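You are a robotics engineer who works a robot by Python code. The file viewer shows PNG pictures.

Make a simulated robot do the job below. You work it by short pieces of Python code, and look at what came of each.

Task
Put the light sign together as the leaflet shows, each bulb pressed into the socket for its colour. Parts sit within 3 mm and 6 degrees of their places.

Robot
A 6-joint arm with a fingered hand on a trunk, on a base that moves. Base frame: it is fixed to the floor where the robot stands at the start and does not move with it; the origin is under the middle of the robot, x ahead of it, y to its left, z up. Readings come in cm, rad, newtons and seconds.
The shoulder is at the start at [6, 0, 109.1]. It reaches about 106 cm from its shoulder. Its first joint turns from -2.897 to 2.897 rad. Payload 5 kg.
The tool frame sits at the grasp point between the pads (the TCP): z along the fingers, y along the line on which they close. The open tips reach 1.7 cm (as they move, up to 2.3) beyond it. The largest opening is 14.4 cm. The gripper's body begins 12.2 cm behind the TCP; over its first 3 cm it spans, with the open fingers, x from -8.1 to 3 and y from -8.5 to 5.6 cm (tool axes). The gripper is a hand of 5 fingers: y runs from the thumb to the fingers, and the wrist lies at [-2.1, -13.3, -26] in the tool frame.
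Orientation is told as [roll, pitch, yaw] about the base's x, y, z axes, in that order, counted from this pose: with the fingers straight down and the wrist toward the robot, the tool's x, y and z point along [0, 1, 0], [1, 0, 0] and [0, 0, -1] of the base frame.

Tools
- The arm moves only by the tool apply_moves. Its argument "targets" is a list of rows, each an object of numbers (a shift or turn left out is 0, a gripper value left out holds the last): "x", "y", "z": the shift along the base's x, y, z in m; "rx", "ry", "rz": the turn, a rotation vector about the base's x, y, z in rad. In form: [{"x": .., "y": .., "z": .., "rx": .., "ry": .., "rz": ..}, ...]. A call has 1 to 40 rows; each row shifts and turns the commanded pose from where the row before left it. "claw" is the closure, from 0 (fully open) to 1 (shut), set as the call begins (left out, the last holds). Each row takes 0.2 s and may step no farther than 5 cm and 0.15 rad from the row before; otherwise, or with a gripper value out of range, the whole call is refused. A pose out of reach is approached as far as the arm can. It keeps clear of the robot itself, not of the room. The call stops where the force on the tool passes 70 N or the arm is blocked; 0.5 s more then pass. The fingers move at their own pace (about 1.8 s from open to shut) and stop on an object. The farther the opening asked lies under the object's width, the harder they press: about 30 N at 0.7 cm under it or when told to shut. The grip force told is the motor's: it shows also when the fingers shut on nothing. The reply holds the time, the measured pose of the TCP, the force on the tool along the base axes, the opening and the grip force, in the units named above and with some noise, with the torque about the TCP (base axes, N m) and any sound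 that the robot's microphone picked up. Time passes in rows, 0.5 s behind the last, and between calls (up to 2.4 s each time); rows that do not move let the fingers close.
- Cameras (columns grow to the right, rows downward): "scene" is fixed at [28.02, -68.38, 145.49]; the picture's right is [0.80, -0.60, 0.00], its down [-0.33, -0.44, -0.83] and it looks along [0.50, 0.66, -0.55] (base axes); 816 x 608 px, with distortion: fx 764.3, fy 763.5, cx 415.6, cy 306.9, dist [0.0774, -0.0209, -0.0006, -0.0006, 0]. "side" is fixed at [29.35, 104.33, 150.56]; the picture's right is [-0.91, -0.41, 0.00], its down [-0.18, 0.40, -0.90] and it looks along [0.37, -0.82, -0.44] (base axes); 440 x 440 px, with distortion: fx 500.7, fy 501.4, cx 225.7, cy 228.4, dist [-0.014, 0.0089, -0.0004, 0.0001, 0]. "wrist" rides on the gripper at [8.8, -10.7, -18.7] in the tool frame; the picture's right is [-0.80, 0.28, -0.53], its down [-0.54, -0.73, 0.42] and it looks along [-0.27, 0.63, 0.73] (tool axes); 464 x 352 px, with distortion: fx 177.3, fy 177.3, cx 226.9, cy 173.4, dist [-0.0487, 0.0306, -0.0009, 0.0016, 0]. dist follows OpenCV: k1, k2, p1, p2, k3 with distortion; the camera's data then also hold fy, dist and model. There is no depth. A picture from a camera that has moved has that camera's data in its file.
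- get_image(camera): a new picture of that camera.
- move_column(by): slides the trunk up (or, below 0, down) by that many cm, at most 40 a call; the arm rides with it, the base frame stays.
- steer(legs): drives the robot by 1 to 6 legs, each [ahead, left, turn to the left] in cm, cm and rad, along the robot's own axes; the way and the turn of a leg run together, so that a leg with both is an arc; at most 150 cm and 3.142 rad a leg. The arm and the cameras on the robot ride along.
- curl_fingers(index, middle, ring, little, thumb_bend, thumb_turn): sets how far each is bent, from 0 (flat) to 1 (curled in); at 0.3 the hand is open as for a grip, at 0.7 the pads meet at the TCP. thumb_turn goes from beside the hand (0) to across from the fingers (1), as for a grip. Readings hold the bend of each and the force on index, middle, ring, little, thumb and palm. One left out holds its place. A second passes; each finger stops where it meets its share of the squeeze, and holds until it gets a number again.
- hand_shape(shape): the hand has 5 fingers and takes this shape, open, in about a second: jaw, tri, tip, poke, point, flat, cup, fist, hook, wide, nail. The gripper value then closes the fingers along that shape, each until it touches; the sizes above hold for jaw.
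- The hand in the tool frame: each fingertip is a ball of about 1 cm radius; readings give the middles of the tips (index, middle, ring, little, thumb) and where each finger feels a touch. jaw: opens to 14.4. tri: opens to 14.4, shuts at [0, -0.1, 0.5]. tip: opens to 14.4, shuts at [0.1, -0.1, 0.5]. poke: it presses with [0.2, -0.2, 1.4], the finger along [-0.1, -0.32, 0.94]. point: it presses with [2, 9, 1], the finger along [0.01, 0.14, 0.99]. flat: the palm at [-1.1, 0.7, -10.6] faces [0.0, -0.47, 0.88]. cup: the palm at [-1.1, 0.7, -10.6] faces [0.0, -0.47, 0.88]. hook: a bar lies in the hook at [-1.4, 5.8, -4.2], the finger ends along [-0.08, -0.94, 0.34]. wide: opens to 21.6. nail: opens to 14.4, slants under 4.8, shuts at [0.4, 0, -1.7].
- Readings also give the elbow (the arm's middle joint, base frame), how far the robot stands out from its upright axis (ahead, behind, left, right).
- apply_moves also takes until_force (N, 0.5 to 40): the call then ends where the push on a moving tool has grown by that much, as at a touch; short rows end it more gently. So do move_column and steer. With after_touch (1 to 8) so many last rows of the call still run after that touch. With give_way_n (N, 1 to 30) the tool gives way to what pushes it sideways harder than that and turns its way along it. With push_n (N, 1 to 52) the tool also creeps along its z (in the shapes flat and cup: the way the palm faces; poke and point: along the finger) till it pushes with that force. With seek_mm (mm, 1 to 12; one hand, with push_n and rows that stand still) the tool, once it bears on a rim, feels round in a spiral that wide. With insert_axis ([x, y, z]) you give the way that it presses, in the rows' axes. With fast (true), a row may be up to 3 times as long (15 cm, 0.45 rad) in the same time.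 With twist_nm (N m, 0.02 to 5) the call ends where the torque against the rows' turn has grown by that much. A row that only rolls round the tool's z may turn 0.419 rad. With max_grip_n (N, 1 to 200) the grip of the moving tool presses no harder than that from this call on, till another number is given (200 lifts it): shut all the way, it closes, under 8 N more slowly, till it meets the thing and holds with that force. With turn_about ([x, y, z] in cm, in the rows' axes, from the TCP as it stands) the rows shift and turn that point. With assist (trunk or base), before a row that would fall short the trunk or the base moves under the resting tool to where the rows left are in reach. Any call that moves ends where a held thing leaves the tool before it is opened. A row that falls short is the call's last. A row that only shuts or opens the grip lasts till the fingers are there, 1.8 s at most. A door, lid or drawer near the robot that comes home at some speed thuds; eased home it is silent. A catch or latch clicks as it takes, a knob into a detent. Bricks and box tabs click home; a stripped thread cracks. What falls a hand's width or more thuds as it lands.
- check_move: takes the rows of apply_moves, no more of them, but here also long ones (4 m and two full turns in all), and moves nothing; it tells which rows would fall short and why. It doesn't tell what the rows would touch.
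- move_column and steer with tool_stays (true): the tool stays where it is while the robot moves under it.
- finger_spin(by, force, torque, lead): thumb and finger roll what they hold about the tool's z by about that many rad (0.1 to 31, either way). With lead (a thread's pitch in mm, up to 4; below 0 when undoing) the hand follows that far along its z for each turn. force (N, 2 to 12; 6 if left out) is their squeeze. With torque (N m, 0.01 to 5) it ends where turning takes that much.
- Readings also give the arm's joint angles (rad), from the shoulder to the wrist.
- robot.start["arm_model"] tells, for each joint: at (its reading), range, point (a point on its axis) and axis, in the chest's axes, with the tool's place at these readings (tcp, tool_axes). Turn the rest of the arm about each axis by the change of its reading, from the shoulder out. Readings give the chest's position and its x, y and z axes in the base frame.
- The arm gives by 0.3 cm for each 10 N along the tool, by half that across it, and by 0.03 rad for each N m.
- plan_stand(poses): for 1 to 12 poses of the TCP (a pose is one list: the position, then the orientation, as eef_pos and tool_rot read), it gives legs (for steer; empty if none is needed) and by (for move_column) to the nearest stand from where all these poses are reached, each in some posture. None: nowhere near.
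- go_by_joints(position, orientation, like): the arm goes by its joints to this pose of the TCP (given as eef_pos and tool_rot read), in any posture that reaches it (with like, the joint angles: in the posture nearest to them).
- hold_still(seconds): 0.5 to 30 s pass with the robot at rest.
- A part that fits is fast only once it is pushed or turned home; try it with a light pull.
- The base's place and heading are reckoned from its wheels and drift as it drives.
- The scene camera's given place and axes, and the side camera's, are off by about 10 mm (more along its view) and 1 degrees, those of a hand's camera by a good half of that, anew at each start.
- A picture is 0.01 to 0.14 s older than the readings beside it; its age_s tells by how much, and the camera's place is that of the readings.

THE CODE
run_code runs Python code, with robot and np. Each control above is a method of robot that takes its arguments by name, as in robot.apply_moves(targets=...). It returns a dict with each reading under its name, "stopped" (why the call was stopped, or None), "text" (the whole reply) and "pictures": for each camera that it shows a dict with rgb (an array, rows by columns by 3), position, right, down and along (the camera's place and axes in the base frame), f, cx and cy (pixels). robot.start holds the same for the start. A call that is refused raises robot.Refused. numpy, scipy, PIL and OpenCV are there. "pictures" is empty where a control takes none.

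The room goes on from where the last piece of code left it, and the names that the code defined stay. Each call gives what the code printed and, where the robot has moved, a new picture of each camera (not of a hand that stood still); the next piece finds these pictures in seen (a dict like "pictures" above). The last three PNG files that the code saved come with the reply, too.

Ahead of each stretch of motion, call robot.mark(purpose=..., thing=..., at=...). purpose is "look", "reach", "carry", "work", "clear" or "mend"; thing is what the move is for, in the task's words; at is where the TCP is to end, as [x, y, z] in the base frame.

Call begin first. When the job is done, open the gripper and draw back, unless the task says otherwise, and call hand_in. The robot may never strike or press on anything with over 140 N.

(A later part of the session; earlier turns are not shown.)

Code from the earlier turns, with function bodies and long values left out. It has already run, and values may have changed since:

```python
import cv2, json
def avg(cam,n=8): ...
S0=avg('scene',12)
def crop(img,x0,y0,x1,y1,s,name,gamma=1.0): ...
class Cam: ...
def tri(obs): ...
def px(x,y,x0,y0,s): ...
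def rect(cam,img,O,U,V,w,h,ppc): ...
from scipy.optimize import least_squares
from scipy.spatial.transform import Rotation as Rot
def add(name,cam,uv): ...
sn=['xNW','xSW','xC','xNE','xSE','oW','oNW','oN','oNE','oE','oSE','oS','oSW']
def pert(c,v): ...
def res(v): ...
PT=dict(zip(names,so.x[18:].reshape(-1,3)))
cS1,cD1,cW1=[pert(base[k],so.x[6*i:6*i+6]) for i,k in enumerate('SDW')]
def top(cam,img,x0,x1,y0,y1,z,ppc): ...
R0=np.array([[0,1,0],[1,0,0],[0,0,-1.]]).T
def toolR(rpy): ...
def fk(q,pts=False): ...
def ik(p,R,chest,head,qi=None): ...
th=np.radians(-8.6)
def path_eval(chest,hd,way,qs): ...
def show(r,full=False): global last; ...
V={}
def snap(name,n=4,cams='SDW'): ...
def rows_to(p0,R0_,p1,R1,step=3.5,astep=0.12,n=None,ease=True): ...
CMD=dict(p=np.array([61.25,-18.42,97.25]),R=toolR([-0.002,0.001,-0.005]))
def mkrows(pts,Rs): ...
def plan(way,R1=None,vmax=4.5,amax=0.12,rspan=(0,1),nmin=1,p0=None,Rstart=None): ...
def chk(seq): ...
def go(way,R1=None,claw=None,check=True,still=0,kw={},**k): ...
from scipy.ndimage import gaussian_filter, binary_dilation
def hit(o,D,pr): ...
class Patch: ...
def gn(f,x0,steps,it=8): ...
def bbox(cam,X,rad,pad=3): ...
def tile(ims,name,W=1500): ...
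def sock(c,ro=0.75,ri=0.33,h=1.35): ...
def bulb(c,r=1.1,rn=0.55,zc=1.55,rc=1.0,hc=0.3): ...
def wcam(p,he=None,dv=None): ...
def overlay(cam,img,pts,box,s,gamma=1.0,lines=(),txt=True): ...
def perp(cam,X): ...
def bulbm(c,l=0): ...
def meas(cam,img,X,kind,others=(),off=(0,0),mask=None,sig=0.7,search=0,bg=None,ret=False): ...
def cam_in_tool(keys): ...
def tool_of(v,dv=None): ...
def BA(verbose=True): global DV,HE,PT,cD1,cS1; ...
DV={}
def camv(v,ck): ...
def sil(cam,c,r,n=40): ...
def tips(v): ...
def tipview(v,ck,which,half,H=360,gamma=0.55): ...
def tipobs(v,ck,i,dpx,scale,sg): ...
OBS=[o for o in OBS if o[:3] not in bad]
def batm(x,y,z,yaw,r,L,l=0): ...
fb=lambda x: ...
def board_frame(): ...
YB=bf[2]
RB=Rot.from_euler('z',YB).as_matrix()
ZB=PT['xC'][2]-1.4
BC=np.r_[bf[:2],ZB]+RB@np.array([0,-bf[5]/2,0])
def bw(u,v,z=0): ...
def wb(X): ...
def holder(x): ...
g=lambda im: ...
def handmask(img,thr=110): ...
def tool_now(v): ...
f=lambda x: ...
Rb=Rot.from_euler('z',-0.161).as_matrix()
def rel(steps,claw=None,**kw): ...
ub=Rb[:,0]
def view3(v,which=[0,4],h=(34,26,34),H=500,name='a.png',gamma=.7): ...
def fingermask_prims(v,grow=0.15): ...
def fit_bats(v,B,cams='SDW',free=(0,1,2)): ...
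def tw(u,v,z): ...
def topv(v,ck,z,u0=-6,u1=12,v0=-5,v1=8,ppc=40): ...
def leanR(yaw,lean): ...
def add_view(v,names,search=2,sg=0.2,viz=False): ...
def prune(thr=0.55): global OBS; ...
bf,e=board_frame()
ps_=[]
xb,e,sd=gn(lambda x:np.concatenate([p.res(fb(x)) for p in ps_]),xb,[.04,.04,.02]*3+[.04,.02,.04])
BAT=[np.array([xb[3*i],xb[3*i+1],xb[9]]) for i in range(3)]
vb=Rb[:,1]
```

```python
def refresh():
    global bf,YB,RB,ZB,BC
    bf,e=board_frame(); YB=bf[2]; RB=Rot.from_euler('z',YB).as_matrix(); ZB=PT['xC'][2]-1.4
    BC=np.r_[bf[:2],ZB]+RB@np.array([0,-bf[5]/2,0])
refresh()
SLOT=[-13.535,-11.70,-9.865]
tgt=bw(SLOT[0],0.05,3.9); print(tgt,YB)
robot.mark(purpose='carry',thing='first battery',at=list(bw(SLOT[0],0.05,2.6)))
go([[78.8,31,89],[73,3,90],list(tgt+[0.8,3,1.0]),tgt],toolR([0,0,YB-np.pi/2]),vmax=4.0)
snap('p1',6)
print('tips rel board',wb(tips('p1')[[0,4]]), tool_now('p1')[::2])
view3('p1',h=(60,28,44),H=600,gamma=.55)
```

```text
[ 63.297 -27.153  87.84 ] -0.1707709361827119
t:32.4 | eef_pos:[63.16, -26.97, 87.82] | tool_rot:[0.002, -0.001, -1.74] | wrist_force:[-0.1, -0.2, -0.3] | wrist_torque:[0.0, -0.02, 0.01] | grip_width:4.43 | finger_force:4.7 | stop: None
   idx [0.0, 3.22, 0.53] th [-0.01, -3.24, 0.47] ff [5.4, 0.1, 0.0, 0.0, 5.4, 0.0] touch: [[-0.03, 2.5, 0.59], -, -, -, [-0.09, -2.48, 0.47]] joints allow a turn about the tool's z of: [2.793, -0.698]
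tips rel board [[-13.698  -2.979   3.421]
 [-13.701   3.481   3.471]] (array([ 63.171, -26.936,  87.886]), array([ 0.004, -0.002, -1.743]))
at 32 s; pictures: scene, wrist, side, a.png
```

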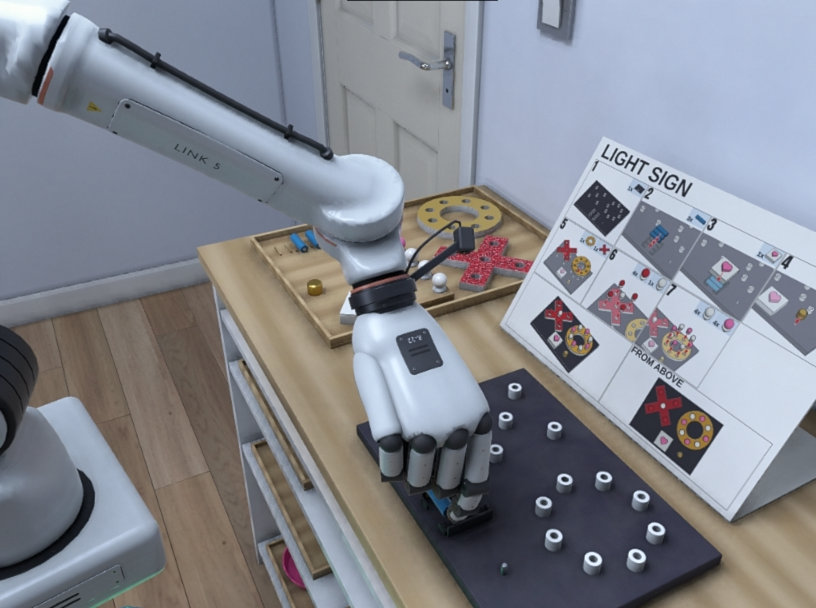

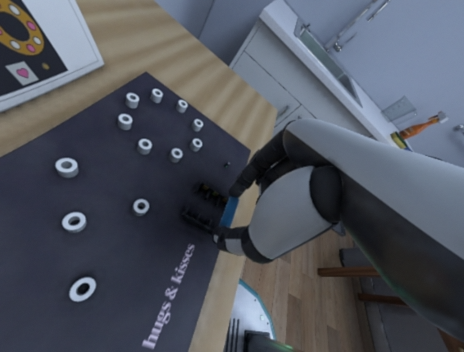

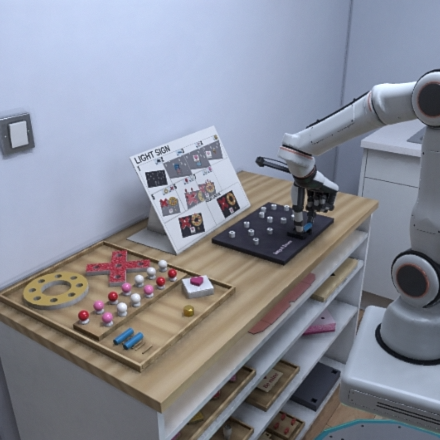

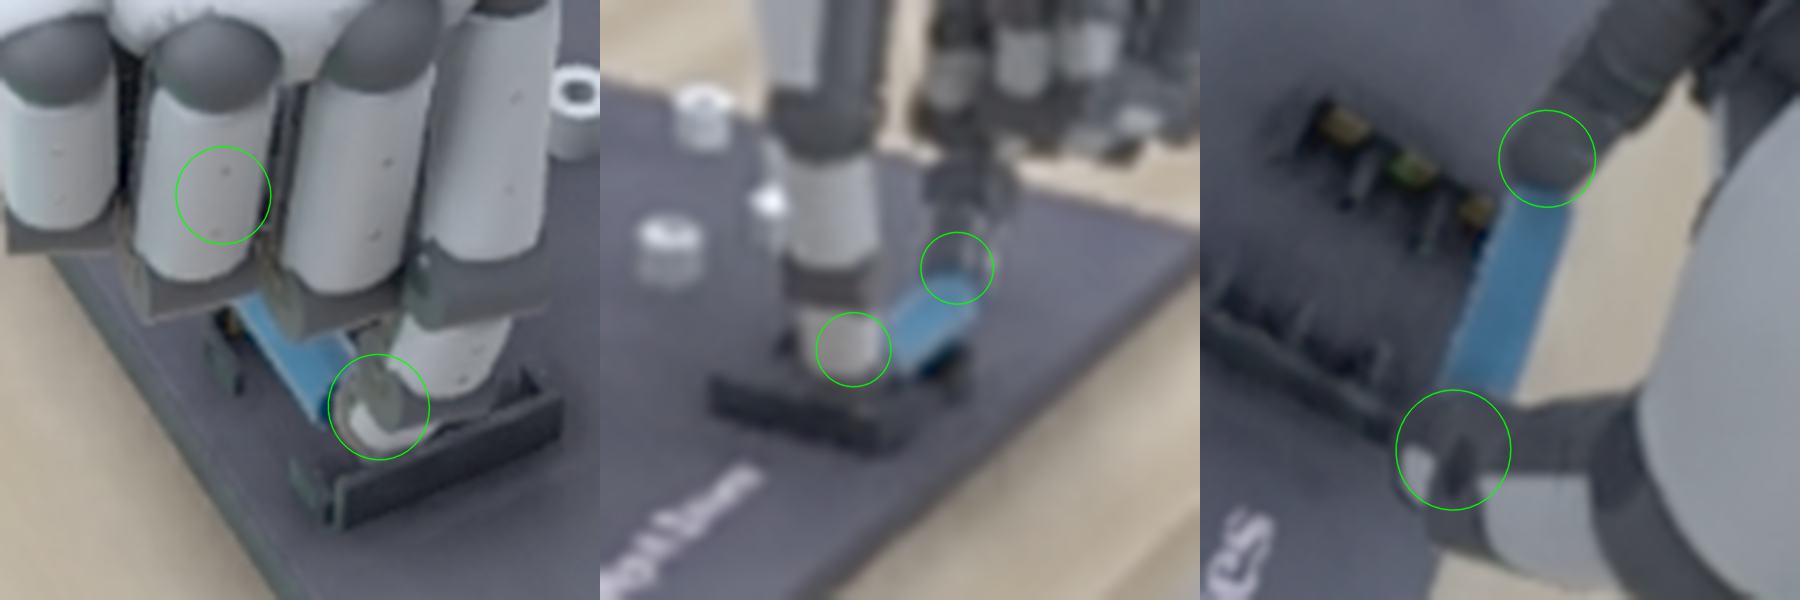

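```python
add_view('p1',[n for n in sn if n!='xNW'],sg=0.12)
add_view('t3',['b0','b1','b2','b3','f0','f1','f2','f3']); add_view('l2',['b0','b1','b2','b3','f0','f1','f2','f3'])
BA(False); print(prune()); BA(); refresh()
def toolb(v):
    p,R=tool_of(v,DV.get(v)); return wb(p),Rot.from_matrix(R@R0.T).as_euler('xyz')-[0,0,YB]
print(toolb('p1'),wb(last['eef_pos']),wb(CMD['p']))
# holder and held battery in the pictures
HOL=[-11.70,0,2.6,.2,1.1,2.6,1.835,.22,.5,1.3,2.5,.42,.7]
def boxlines(c,R,h):
    s=np.array([[-1,-1],[1,-1],[1,1],[-1,1],[-1,-1]]); L=[np.array([c+R@(np.array([a,b,z])*h) for a,b in s]) for z in (-1,1)]
    return L
hl=sum([boxlines(pr[1],pr[2],np.array(pr[3])) for l,pr in holder(HOL) if l<2],[])+[np.array([bw(-11.7+k*1.835,s*1.3,.5),bw(-11.7+k*1.835,s*2.5,.5)]) for k in (-1.5,-.5,.5,1.5) for s in (-1,1)]
def circ(c,ax,r,n=32):
    a=np.cross(ax,[1,0.3,0.2]); a/=np.linalg.norm(a); b=np.cross(ax,a); t=np.linspace(0,2*np.pi,n); return c+r*(np.outer(np.cos(t),a)+np.outer(np.sin(t),b))
def batlines(v,c=(0,0.01,1.13)):
    p,R=tool_of(v,DV.get(v)); c=p+R@np.array(c); return [circ(c+s*2.5*R[:,1],R[:,1],.725) for s in (-1,1)]
def ov(v,ck,X,half,lines,H=600,gamma=.55,pts={}):
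    cam=camv(v,ck); u=cam.proj(X)[0].round(); return overlay(cam,V[v][ck]['rgb'],pts,(u[0]-half,u[1]-half,u[0]+half,u[1]+half),H/2/half,gamma,lines)
tile([ov('start','S',bw(-11.7,0,.5),45,hl),ov('p1','W',bw(-12.7,0,1.5),36,hl+batlines('p1')),ov('p1','S',bw(-13,0,2),36,batlines('p1'))],'a.png',1800)
```

```text
[('start', 'D', 'b1'), ('mid1', 'W', 'b1'), ('hov1', 'W', 'f0'), ('t3', 'W', 'b1'), ('t3', 'W', 'f0'), ('l2', 'W', 'b3'), ('l2', 'W', 'f0')]
[[-0.895 -1.109  0.474  0.007 -0.006 -0.011]
 [ 0.395  0.094 -0.441 -0.012 -0.004 -0.004]
 [-0.395  0.299 -0.007 -0.004  0.001  0.001]] 
sd HE [0.055 0.052 0.067 0.001 0.001 0.001] sd pt [0.068 0.055 0.066]
col [-0.096 -0.032  0.034 -0.001  0.001  0.001]
drive [ 0.041 -0.005  0.009  0.    -0.001 -0.001]
h3 [-0.03  -0.014  0.065 -0.001  0.     0.002]
hov1 [-0.002  0.111 -0.009  0.001 -0.    -0.   ]
hov2 [-0.042  0.001  0.026 -0.     0.    -0.001]
l2 [ 0.076 -0.086 -0.001 -0.001 -0.001  0.001]
mid1 [-0.052  0.058 -0.141  0.001  0.001 -0.002]
p1 [ 0.062  0.031 -0.019  0.001  0.     0.   ]
start [ 0.133 -0.197  0.003  0.    -0.001 -0.002]
t3 [ 0.037 -0.035 -0.007 -0.001 -0.001  0.002]
{'S': 0.08, 'D': 0.1, 'startW': 0.17, 'driveW': 0.22, 'colW': 0.08, 'mid1W': 0.11, 'hov1W': 0.04, 'h3W': 0.14, 'hov2W': 0.07, 'p1W': 0.03, 't3W': 0.1, 'l2W': 0.27, 'tips': [('hov1', 'D', array([ 0.1, -1.2])), ('mid1', 'W', array([ 1. , -1.1])), ('col', 'S', array([0.4, 0.4])), ('col', 'S', array([-0. ,  0.4])), ('col', 'S', array([-0. ,  0.1])), ('col', 'S', array([0.6, 0.3])), ('col', 'D', array([-0.2,  0.2])), ('mid1', 'D', array([-0.5, -0.6])), ('col', 'W', array([ 0.3, -0.2])), ('h3', 'W', array([-0.4,  0.7])), ('h3', 'D', array([-0.1, -0. ])), ('hov2', 'W', array([0. , 0.5])), ('hov2', 'S', array([0.2, 0.3])), ('hov2', 'S', array([0.3, 0.1])),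 ('hov2', 'D', array([ 0.3, -0.6])), ('h3', 'D', array([ 1., -0.]))]}
(array([-13.557,   0.333,   3.917]), array([ 0.003, -0.   , -1.571])) [-13.613   0.234   3.881] [-13.446   0.078   3.901]
at 32 s; pictures: a.png
```

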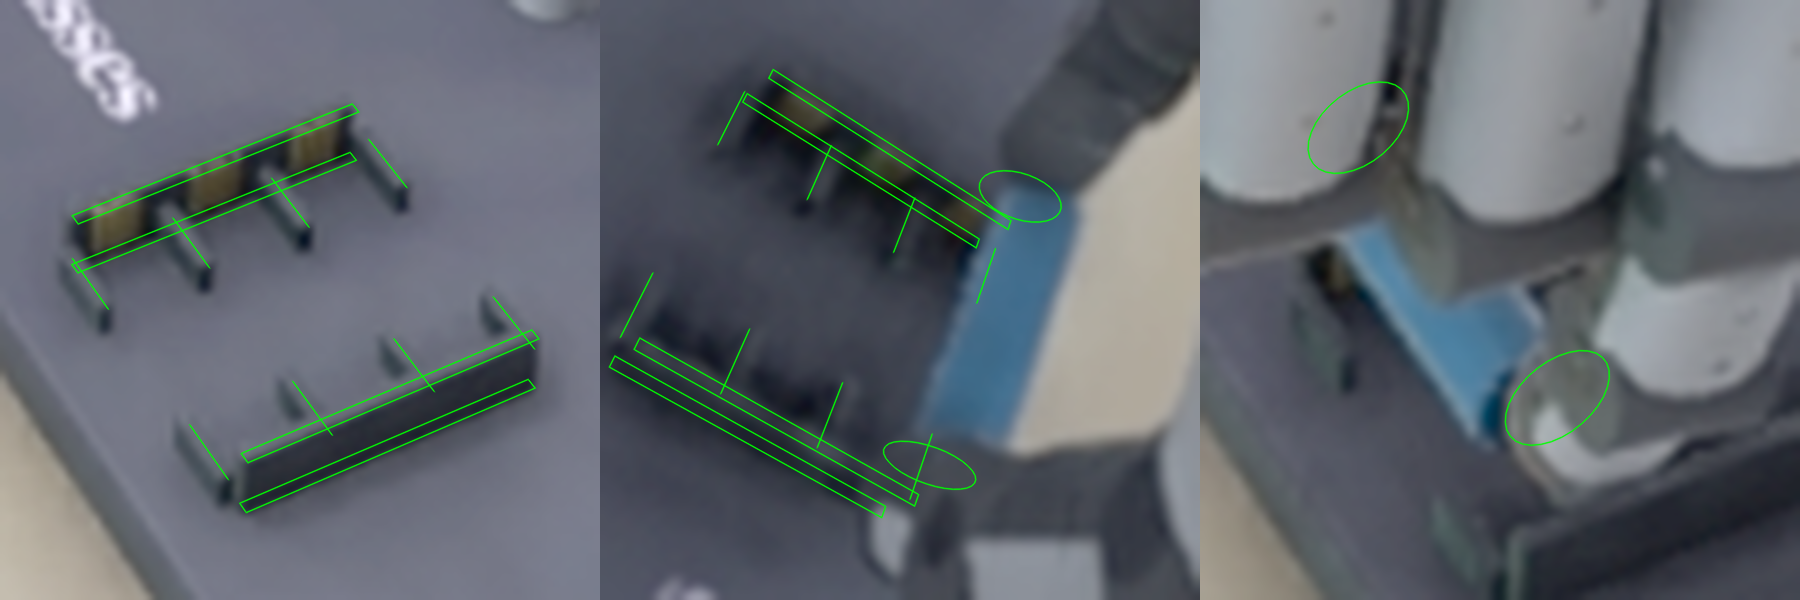

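```python
def blue(img):
    a=img.astype(float); b=np.clip(((a[...,2]-a[...,0])/(a[...,2]+15)-0.30)/0.22,0,1)*200
    return np.repeat(b[...,None],3,2)
def held_bat(v,cams='SDW',x0=(0,0,1.13,0,0),viz=True):
    pt,Rt=tool_of(v,DV.get(v)); fm=fingermask_prims(v,0.0)
    def f(x):
        c=pt+Rt@np.array(x[:3]); ax=Rt@np.array([x[3],1,x[4]]); ax/=np.linalg.norm(ax)
        return [(0,('cyl',c-ax*2.45,c+ax*2.35,0.725))]
    ps=[]
    for ck in cams:
        cam=camv(v,ck); c=pt+Rt@np.array(x0[:3]); p=Patch(cam,V[v][ck]['rgb'],bbox(cam,[c-2.5*Rt[:,1],c+2.5*Rt[:,1]],1.1),ss=3)
        p.m&=p.near(f(x0),3)&~p.near(fm,0)
        if ck=='S': p.m&=~p.near([(0,('sph',pt+Rt@np.array([xx,yy,-4.3]),1.5)) for xx in (0,-1.5,-3,-4.5,-6) for yy in (0,1.5,3,4.5)],0)
        p.bl=blue(V[v][ck]['rgb'])[p.box[1]:p.box[3],p.box[0]:p.box[2],0]; ps.append(p)
    def rs(x):
        r=[]
        for p in ps:
            Lb,_=p.cast(f(x)); r.append((p.down(Lb>=0)*200-p.bl)[p.m]/30)
        return np.concatenate(r+[(np.array(x)-x0)/[.3,.02,.15,.05,.04]*1.5])
    x,e,sd=gn(rs,x0,[.04,.04,.04,.02,.02])
    ims=[]
    for p in ps:
        Lb,_=p.cast(f(x)); a=np.stack([p.down(Lb>=0)*200,p.bl,p.m*90],-1).astype(np.uint8); a=np.hstack([p.I.astype(np.uint8),a]); ims.append(cv2.resize(a,None,fx=260/p.h,fy=260/p.h))
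    if viz: tile(ims,'a.png',1800)
    return x,wb(pt+Rt@x[:3])
for cams in ('W','S','D','SDW'): print(cams,*held_bat('p1',cams))
# holder: fix known sizes, fit place from scene (start) and wrist (p1)
pS=Patch(cS1,g(S0['rgb']),(415,470,500,542),ss=3); pS.m&=pS.near(holder(HOL),3); pS.m[:10,:22]=False
cam=camv('p1','W'); pW=Patch(cam,g(V['p1']['W']['rgb']),(172,175,228,238),ss=3); pt,Rt=tool_of('p1',DV['p1'])
pW.m&=pW.near(holder(HOL),2)&~pW.near(fingermask_prims('p1')+[(0,('cyl',pt+Rt@[0,-2.5,1.1],pt+Rt@[0,2.5,1.1],0.95))],1)
H2=lambda x:holder([x[0],x[1],x[2],.2,x[3],2.6,x[4],.24,.55,1.3,2.5,.42,x[5]])
xh,e,sd=gn(lambda x:np.r_[pS.res(H2(x)),pW.res(H2(x))],[-11.75,0,2.6,1.1,1.83,.7],[.04]*6); print(xh,sd)
tile([pS.viz(H2(xh),330),pW.viz(H2(xh),330)],'b.png')
```

```text
W [-0.395  0.002  1.292 -0.003 -0.049] [-13.948   0.331   2.624]
S [-0.533 -0.006  0.902  0.002 -0.023] [-14.088   0.339   3.013]
D [-0.136  0.003  1.158 -0.112  0.08 ] [-13.689   0.33    2.759]
SDW [-0.303 -0.047  1.089 -0.026 -0.003] [-13.856   0.38    2.827]
[-11.768  -0.053   2.651   1.27    1.823   0.809] [0.005 0.004 0.004 0.009 0.005 0.013]
at 32 s; pictures: a.png, b.png
```

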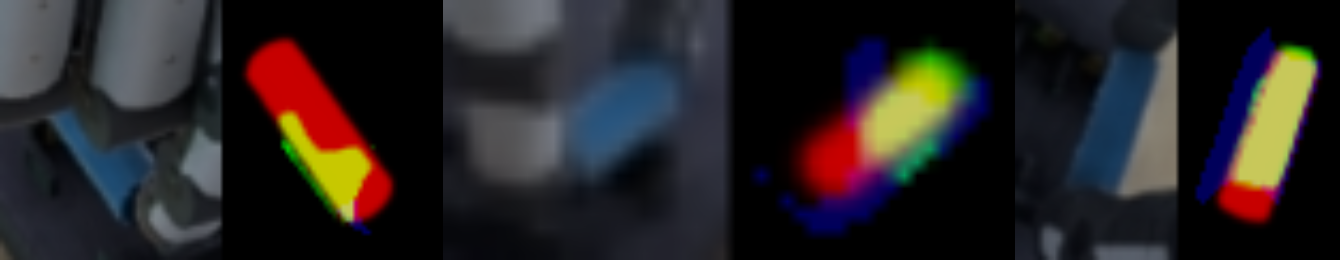

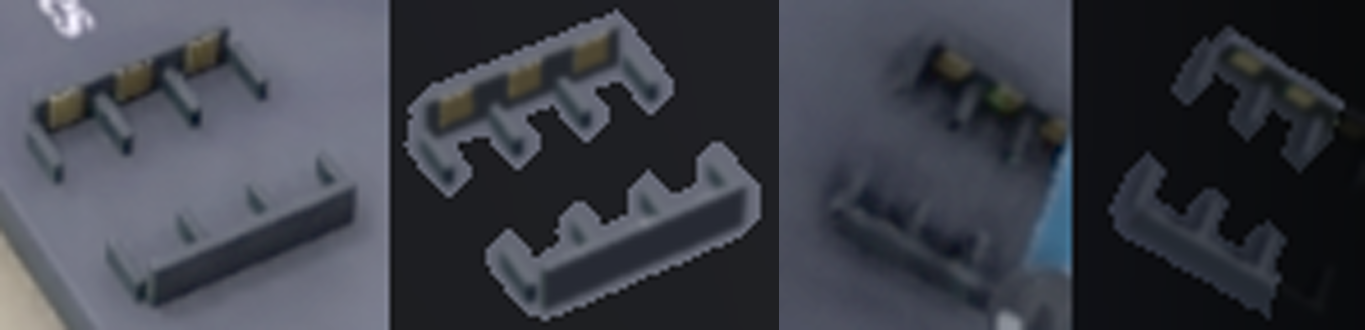

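```python
def B(u,v,z): return RB@np.array([u,v,z])
robot.mark(purpose='carry',thing='first battery',at=list(bw(-13.3,0,2.45)))
rel([list(B(0.15,-0.2,-0.25))+[0,0,0.006],list(B(0.1,-0.12,-0.25))+[0,0,0.006],[0,0,-0.15]]+[[0,0,-0.15]]*7,until_force=2.0)
snap('p2',6)
add_view('p2',[n for n in sn if n!='xNW'],sg=0.12,search=1)
def locate(v):
    """pose correction of one wrist view from its features, map fixed"""
    o=[o for o in OBS if o[0]==v and o[1]=='W']; X=np.array([PT[k[2]] for k in o]); uv=np.array([k[3] for k in o]); c=Cam(V[v]['W'])
    f=lambda x:np.r_[((wcam(pert(c,x)).proj(X)-uv)/0.1).ravel(),x/[.08,.08,.08,.002,.002,.002]]
    so=least_squares(f,np.zeros(6),loss='soft_l1',x_scale=[1,1,1,.02,.02,.02]); DV[v]=so.x; return np.sqrt(np.mean(so.fun[:-6]**2))*0.1
print(locate('p2'),toolb('p2'),wb(last['eef_pos']))
view3('p2',h=(50,26,40),H=560,gamma=.55)
```

```text
t:34.3 | eef_pos:[63.38, -27.43, 86.86] | tool_rot:[0.0, -0.001, -1.731] | wrist_force:[0.9, 0.5, -1.1] | wrist_torque:[0.02, 0.01, 0.01] | grip_width:4.51 | finger_force:4.5 | stop: stopped in row 7: the force on the tool changed by as much as was asked; the commanded pose now lies on the row's line, as far along as the tool got
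   idx [0.05, 3.27, 0.52] th [-0.01, -3.24, 0.47] ff [4.7, 0.1, 0.0, 0.0, 4.7, 0.0] touch: [[-0.06, 2.57, 0.59], -, -, -, [0.0, -2.38, 0.38]] joints allow a turn about the tool's z of: [2.793, -0.698] stopped in row 7: the force on the tool changed by as much as was asked; the commanded pose now lies on the row's line, as far along as the tool got
0.05302272802232408 (array([-13.254,  -0.115,   2.929]), array([ 0.002,  0.   , -1.562])) [-13.317  -0.182   2.921]
at 34 s; pictures: scene, wrist, side, a.png
```

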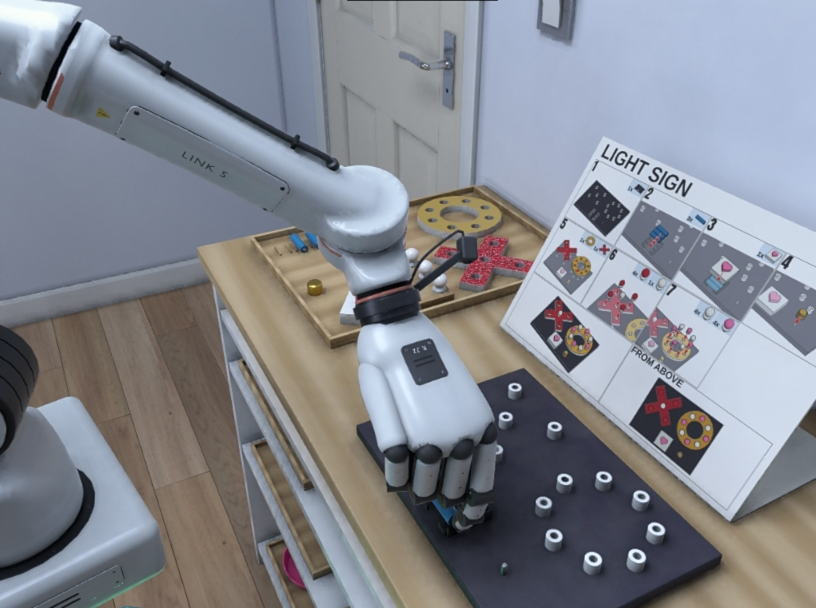

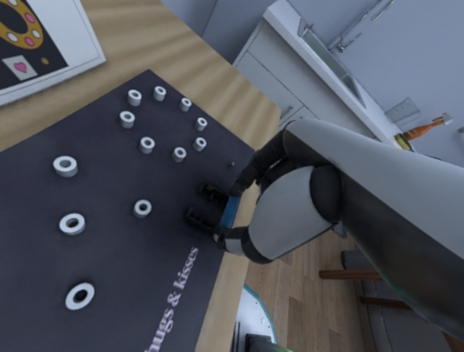

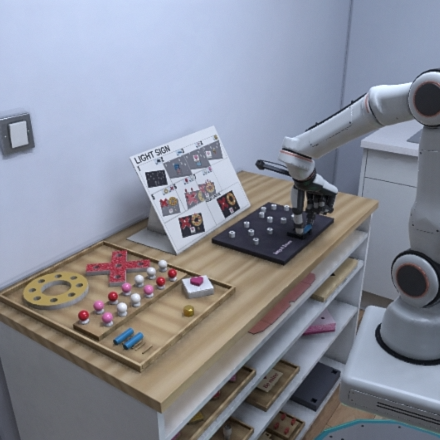

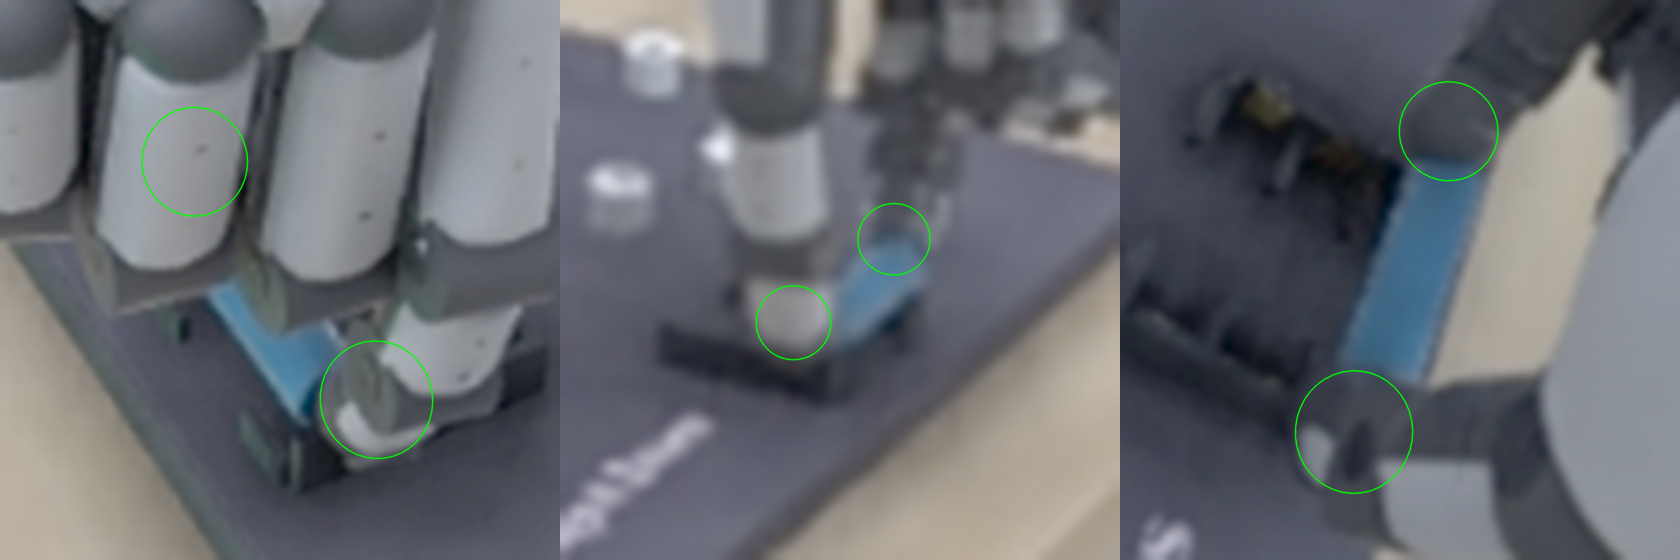

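```python
rel([B(-0.02,0.14,0.03),[0,0,0]]+[[0,0,-0.12]]*6,until_force=2.5)
snap('p3',6)
add_view('p3',[n for n in sn if n!='xNW'],sg=0.12,search=1)
print(locate('p3'),toolb('p3'),wb(last['eef_pos']))
view3('p3',h=(50,26,40),H=560,gamma=.55)
```

```text
t:36.4 | eef_pos:[63.35, -27.17, 86.47] | tool_rot:[0.002, 0.001, -1.731] | wrist_force:[-0.6, -0.5, 0.6] | wrist_torque:[0.03, -0.01, 0.02] | grip_width:4.5 | finger_force:4.5 | stop: stopped in row 8: the force on the tool changed by as much as was asked; the commanded pose now lies on the row's line, as far along as the tool got
   idx [0.04, 3.18, 0.46] th [-0.01, -3.24, 0.47] ff [4.9, 0.0, 0.1, 0.1, 5.8, 0.1] touch: [[-0.04, 2.51, 0.56], -, -, -, [0.06, -2.54, 0.6]] joints allow a turn about the tool's z of: [2.793, -0.698] stopped in row 8: the force on the tool changed by as much as was asked; the commanded pose now lies on the row's line, as far along as the tool got
0.03620562252006505 (array([-13.258,   0.04 ,   2.592]), array([ 0.002,  0.001, -1.562])) [-13.391   0.069   2.531]
at 36 s; pictures: scene, wrist, side, a.png
```

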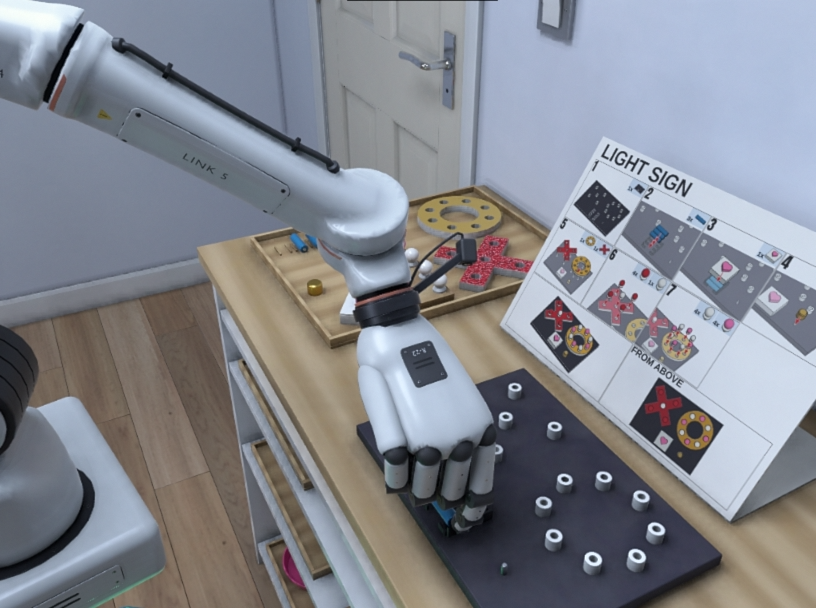

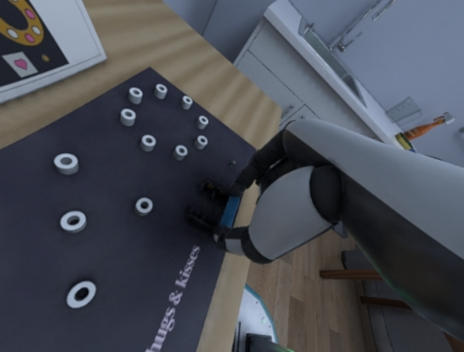

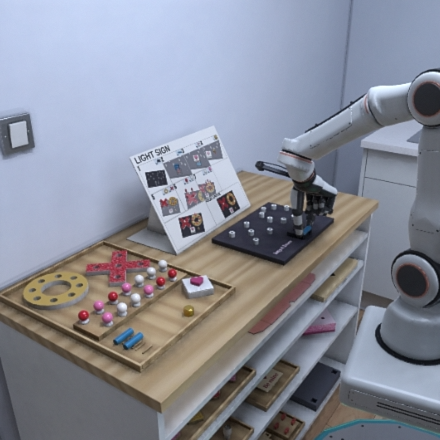

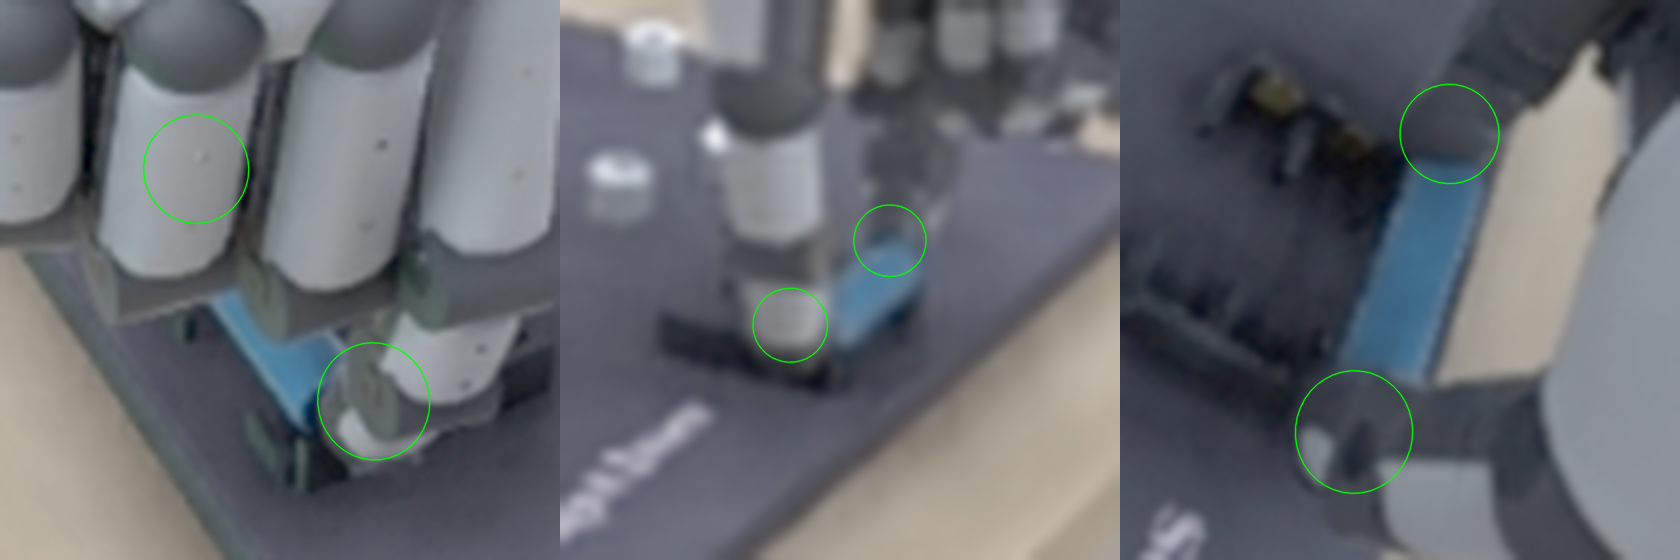

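```python
robot.mark(purpose='clear',thing='first battery',at=list(bw(-12.5,1.5,6)))
rel([[0,0,0],[0,0,0],[0,0,0.5],B(0.1,0.1,1.0),B(0.4,0.6,1.2),B(0.3,0.8,0.7)],claw=1-5.2/14.4)
snap('r1',6)
add_view('r1',[n for n in sn if n!='xNW'],sg=0.12,search=1); print(locate('r1'),toolb('r1'))
def seatlines(k): return [circ(bw(-11.77+k*1.825,-0.03+s*2.45,0.725),RB[:,1],.725) for s in (-1,1)]
tile([ov('r1','S',bw(-12.7,0,.5),45,seatlines(-1)),ov('r1','W',bw(-12.7,0,.5),36,seatlines(-1)),ov('r1','D',bw(-13,0,1),20,seatlines(-1))],'a.png',1800)
```

```text
t:38.4 | eef_pos:[64.34, -25.87, 89.86] | tool_rot:[0.003, -0.004, -1.735] | wrist_force:[-0.6, 0.4, -0.4] | wrist_torque:[-0.03, 0.04, 0.02] | grip_width:5.2 | finger_force:0.1 | stop: None
   idx [-0.01, 3.64, 0.6] th [0.0, -3.64, 0.41] ff [0.0, 0.1, 0.1, 0.1, 0.1, 0.0] joints allow a turn about the tool's z of: [2.793, -0.698]
0.026161766365013297 (array([-12.475,   1.576,   5.835]), array([ 0.003,  0.001, -1.562]))
at 40 s; pictures: scene, wrist, side, a.png
```

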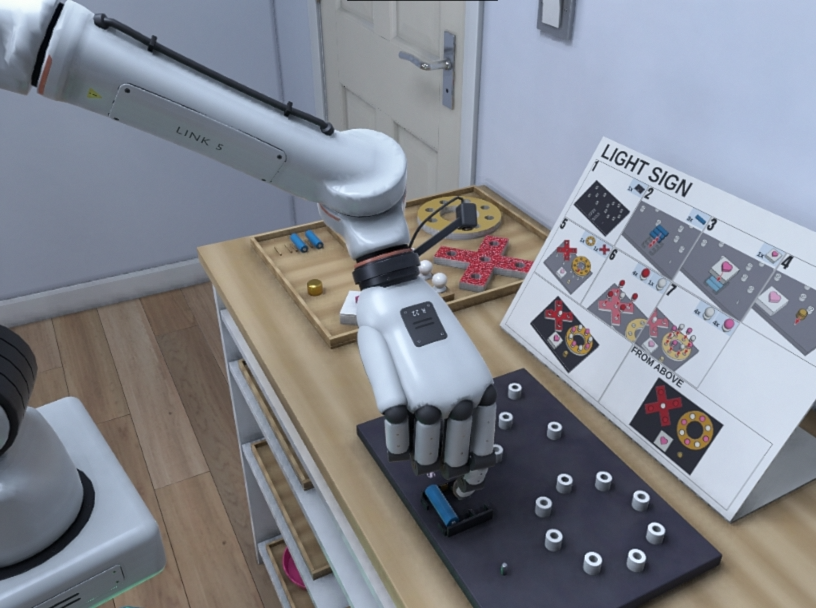

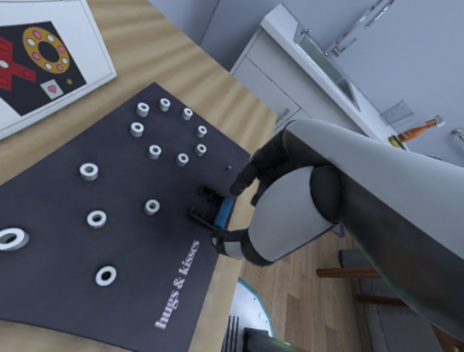

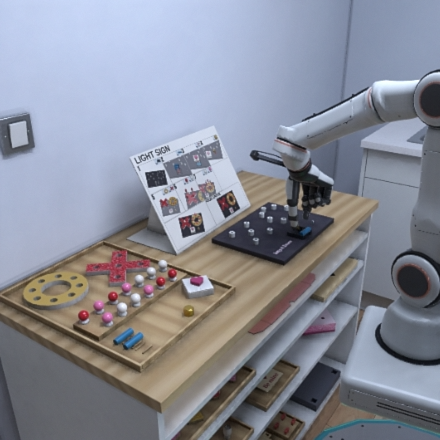

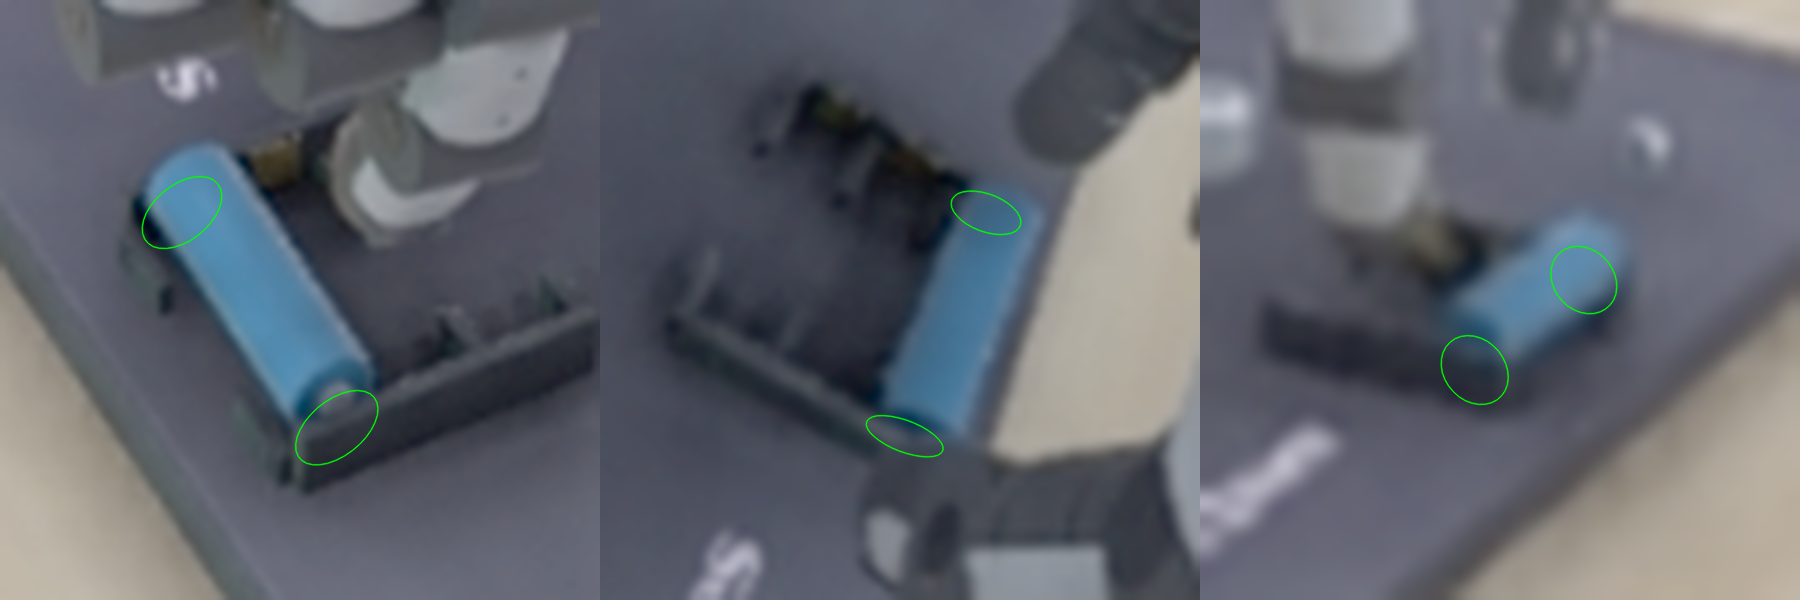

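```python
def fit_slot(v,ks,z0=1.3,cams='SDW',mask_fingers=True):
    def f(x): 
        pr=[]
        for i,k in enumerate(ks):
            a=bw(x[5*i]+x[5*i+3],x[5*i+1]+2.4,x[5*i+2]+x[5*i+4]); b=bw(x[5*i]-x[5*i+3],x[5*i+1]-2.4,x[5*i+2]-x[5*i+4]); pr.append((5+i,('cyl',a,b,0.725,0.27)))
        return holder([-11.77,-.04,2.65,.2,1.22,2.6,1.825,.24,.55,1.3,2.5,.42,.8])+pr
    x0=np.array([[-11.77+k*1.825,0.05,z0,0,0] for k in ks]).ravel(); ps=[]
    for ck in cams:
        cam=camv(v,ck); p=Patch(cam,V[v][ck]['rgb'],bbox(cam,[bw(-11.77+k*1.825,s*2.4,1.2) for k in ks for s in (-1,1)],1.2),ss=3)
        p.m&=p.near(f(x0)[-len(ks):],3)
        if mask_fingers: p.m&=~p.near(fingermask_prims(v),0)
        ps.append(p)
    x,e,sd=gn(lambda x:np.concatenate([p.res(f(x)) for p in ps]),x0,[.04]*len(x0))
    return x.reshape(-1,5),[p.viz(f(x),260) for p in ps]
x,ims=fit_slot('r1',[-1]); print(x)
robot.mark(purpose='work',thing='first battery (press home)',at=list(bw(-13.6,0,3.2)))
off=wb(CMD['p'])-toolb('r1')[0]; print(off)
go([bw(*(np.array([-13.6-0.05,0.0,4.6])+off))],claw=1.0,nmin=4,kw=dict(max_grip_n=10))
rel([[0,0,-0.2]]*9,until_force=12)
snap('pr1',6); add_view('pr1',[n for n in sn if n!='xNW'],sg=0.12,search=1); print(locate('pr1'),toolb('pr1'))
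tile([ov('pr1','S',bw(-12.7,0,.5),45,seatlines(-1)),ov('pr1','W',bw(-12.7,0,.5),36,seatlines(-1)),ov('pr1','D',bw(-13,0,1),20,seatlines(-1))],'a.png',1800)
```

```text
[[-13.556   0.007   1.403   0.077   0.063]]
[-0.116 -0.007  0.097]
t:41.5 | eef_pos:[63.1, -27.16, 88.7] | tool_rot:[0.002, 0.001, -1.732] | wrist_force:[-1.2, -0.1, 0.4] | wrist_torque:[0.03, 0.02, 0.01] | grip_width:2.51 | finger_force:0.0 | stop: None
   idx [0.09, 2.15, 0.55] th [0.03, -2.49, 0.39] ff [0.0, 0.0, 0.0, 0.0, 0.0, 0.0] joints allow a turn about the tool's z of: [2.793, -0.698]
t:43.8 | eef_pos:[63.08, -27.29, 87.11] | tool_rot:[0.008, 0.001, -1.731] | wrist_force:[1.7, 0.4, 8.4] | wrist_torque:[0.1, 0.0, 0.02] | grip_width:0.05 | finger_force:9.9 | stop: None
   idx [0.18, 0.45, 0.64] th [0.05, -1.17, 0.46] ff [0.0, 0.0, 0.0, 0.0, 11.8, 0.0] touch: [-, -, -, -, [0.01, -1.27, 1.26]] joints allow a turn about the tool's z of: [2.793, -0.698] heard: snap
0.04207809470399722 (array([-13.569,  -0.022,   3.236]), array([ 0.005,  0.001, -1.561]))
at 44 s; pictures: scene, wrist, side, a.png
```

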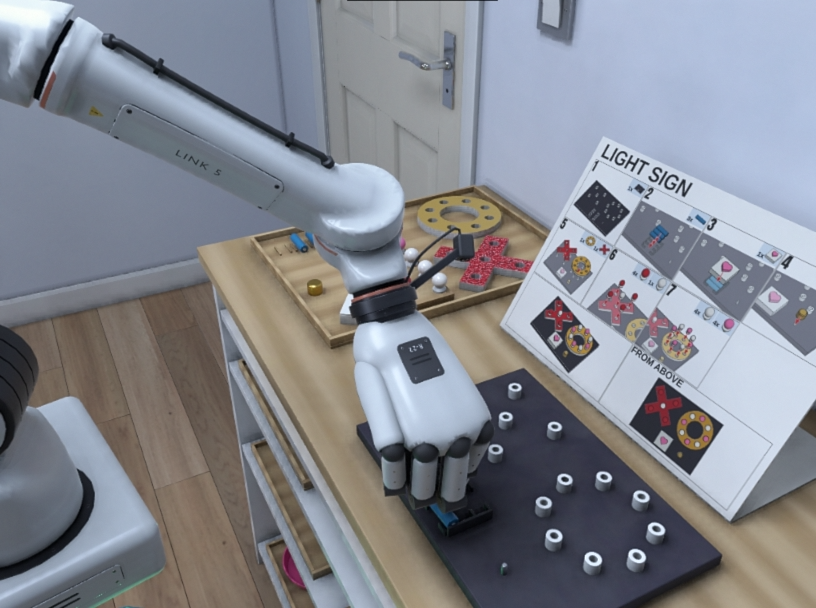

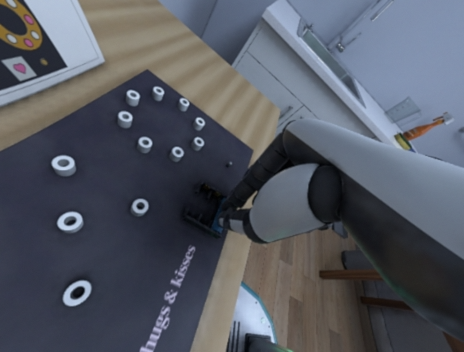

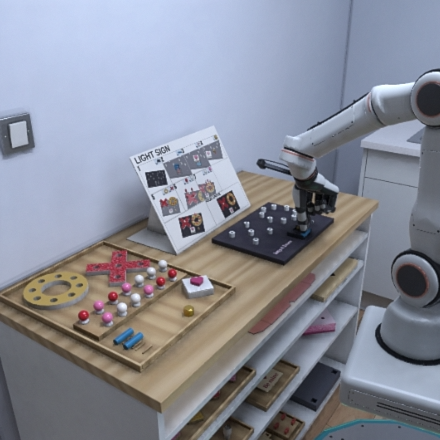

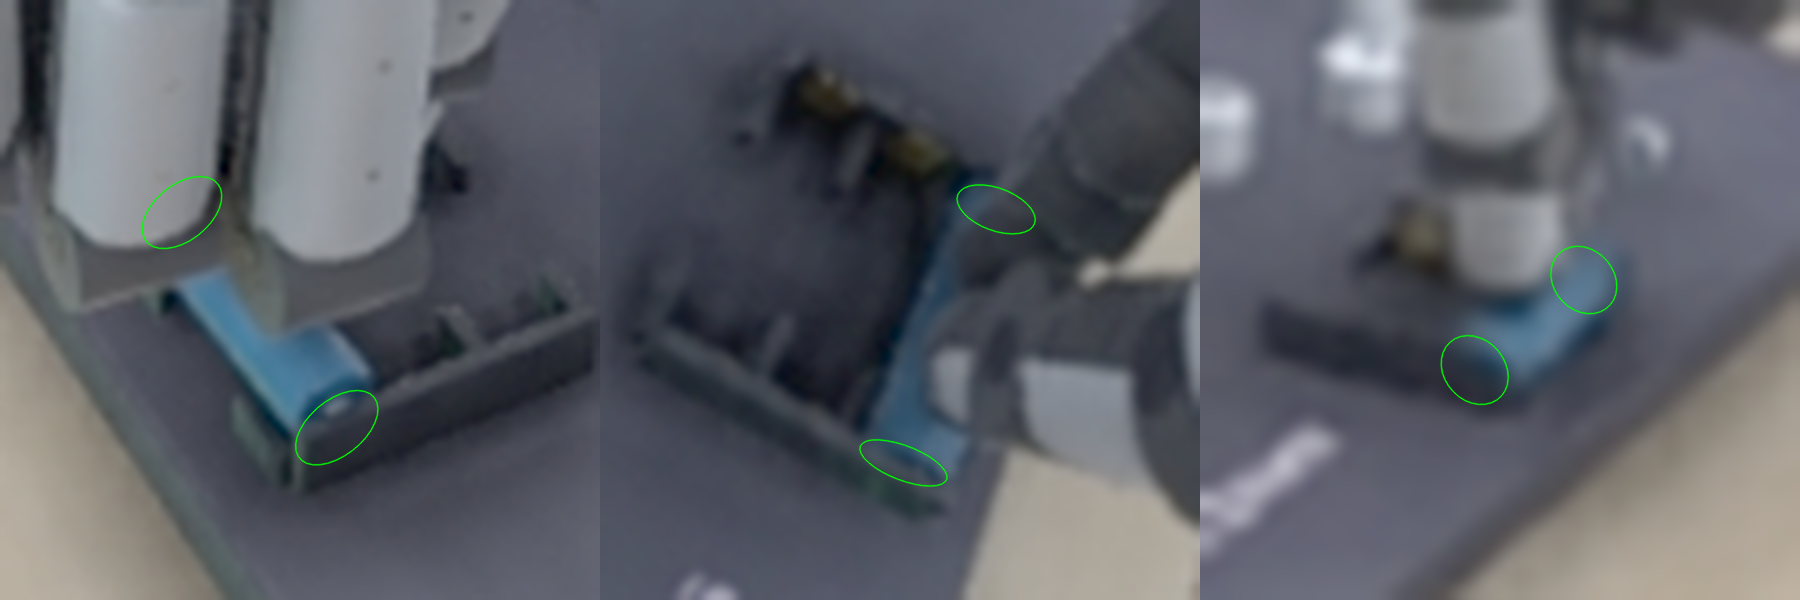

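```python
x,ims=fit_slot('pr1',[-1],1.0,'DW'); print(x)
a=[crop(V[v]['S']['rgb'],430,503,475,540,14,None,.55) for v in ('start','r1','pr1')]
b=[crop(V[v]['D']['rgb'],283,218,320,246,17,None,.55) for v in ('start','r1','pr1')]
tile(a+b,'a.png',1900)
print(last['bend'],last['fingertips'])
```

```text
[[-13.566   0.212   0.992   0.025  -0.035]]
[0.69, 0.95, 0.97, 0.98, 0.7, 1.0] [[0.18, 0.45, 0.64], [-1.17, -0.5, -7.13], [-3.48, -0.97, -8.28], [-5.15, -1.09, -9.2], [0.05, -1.17, 0.46]]
at 44 s; pictures: a.png
```

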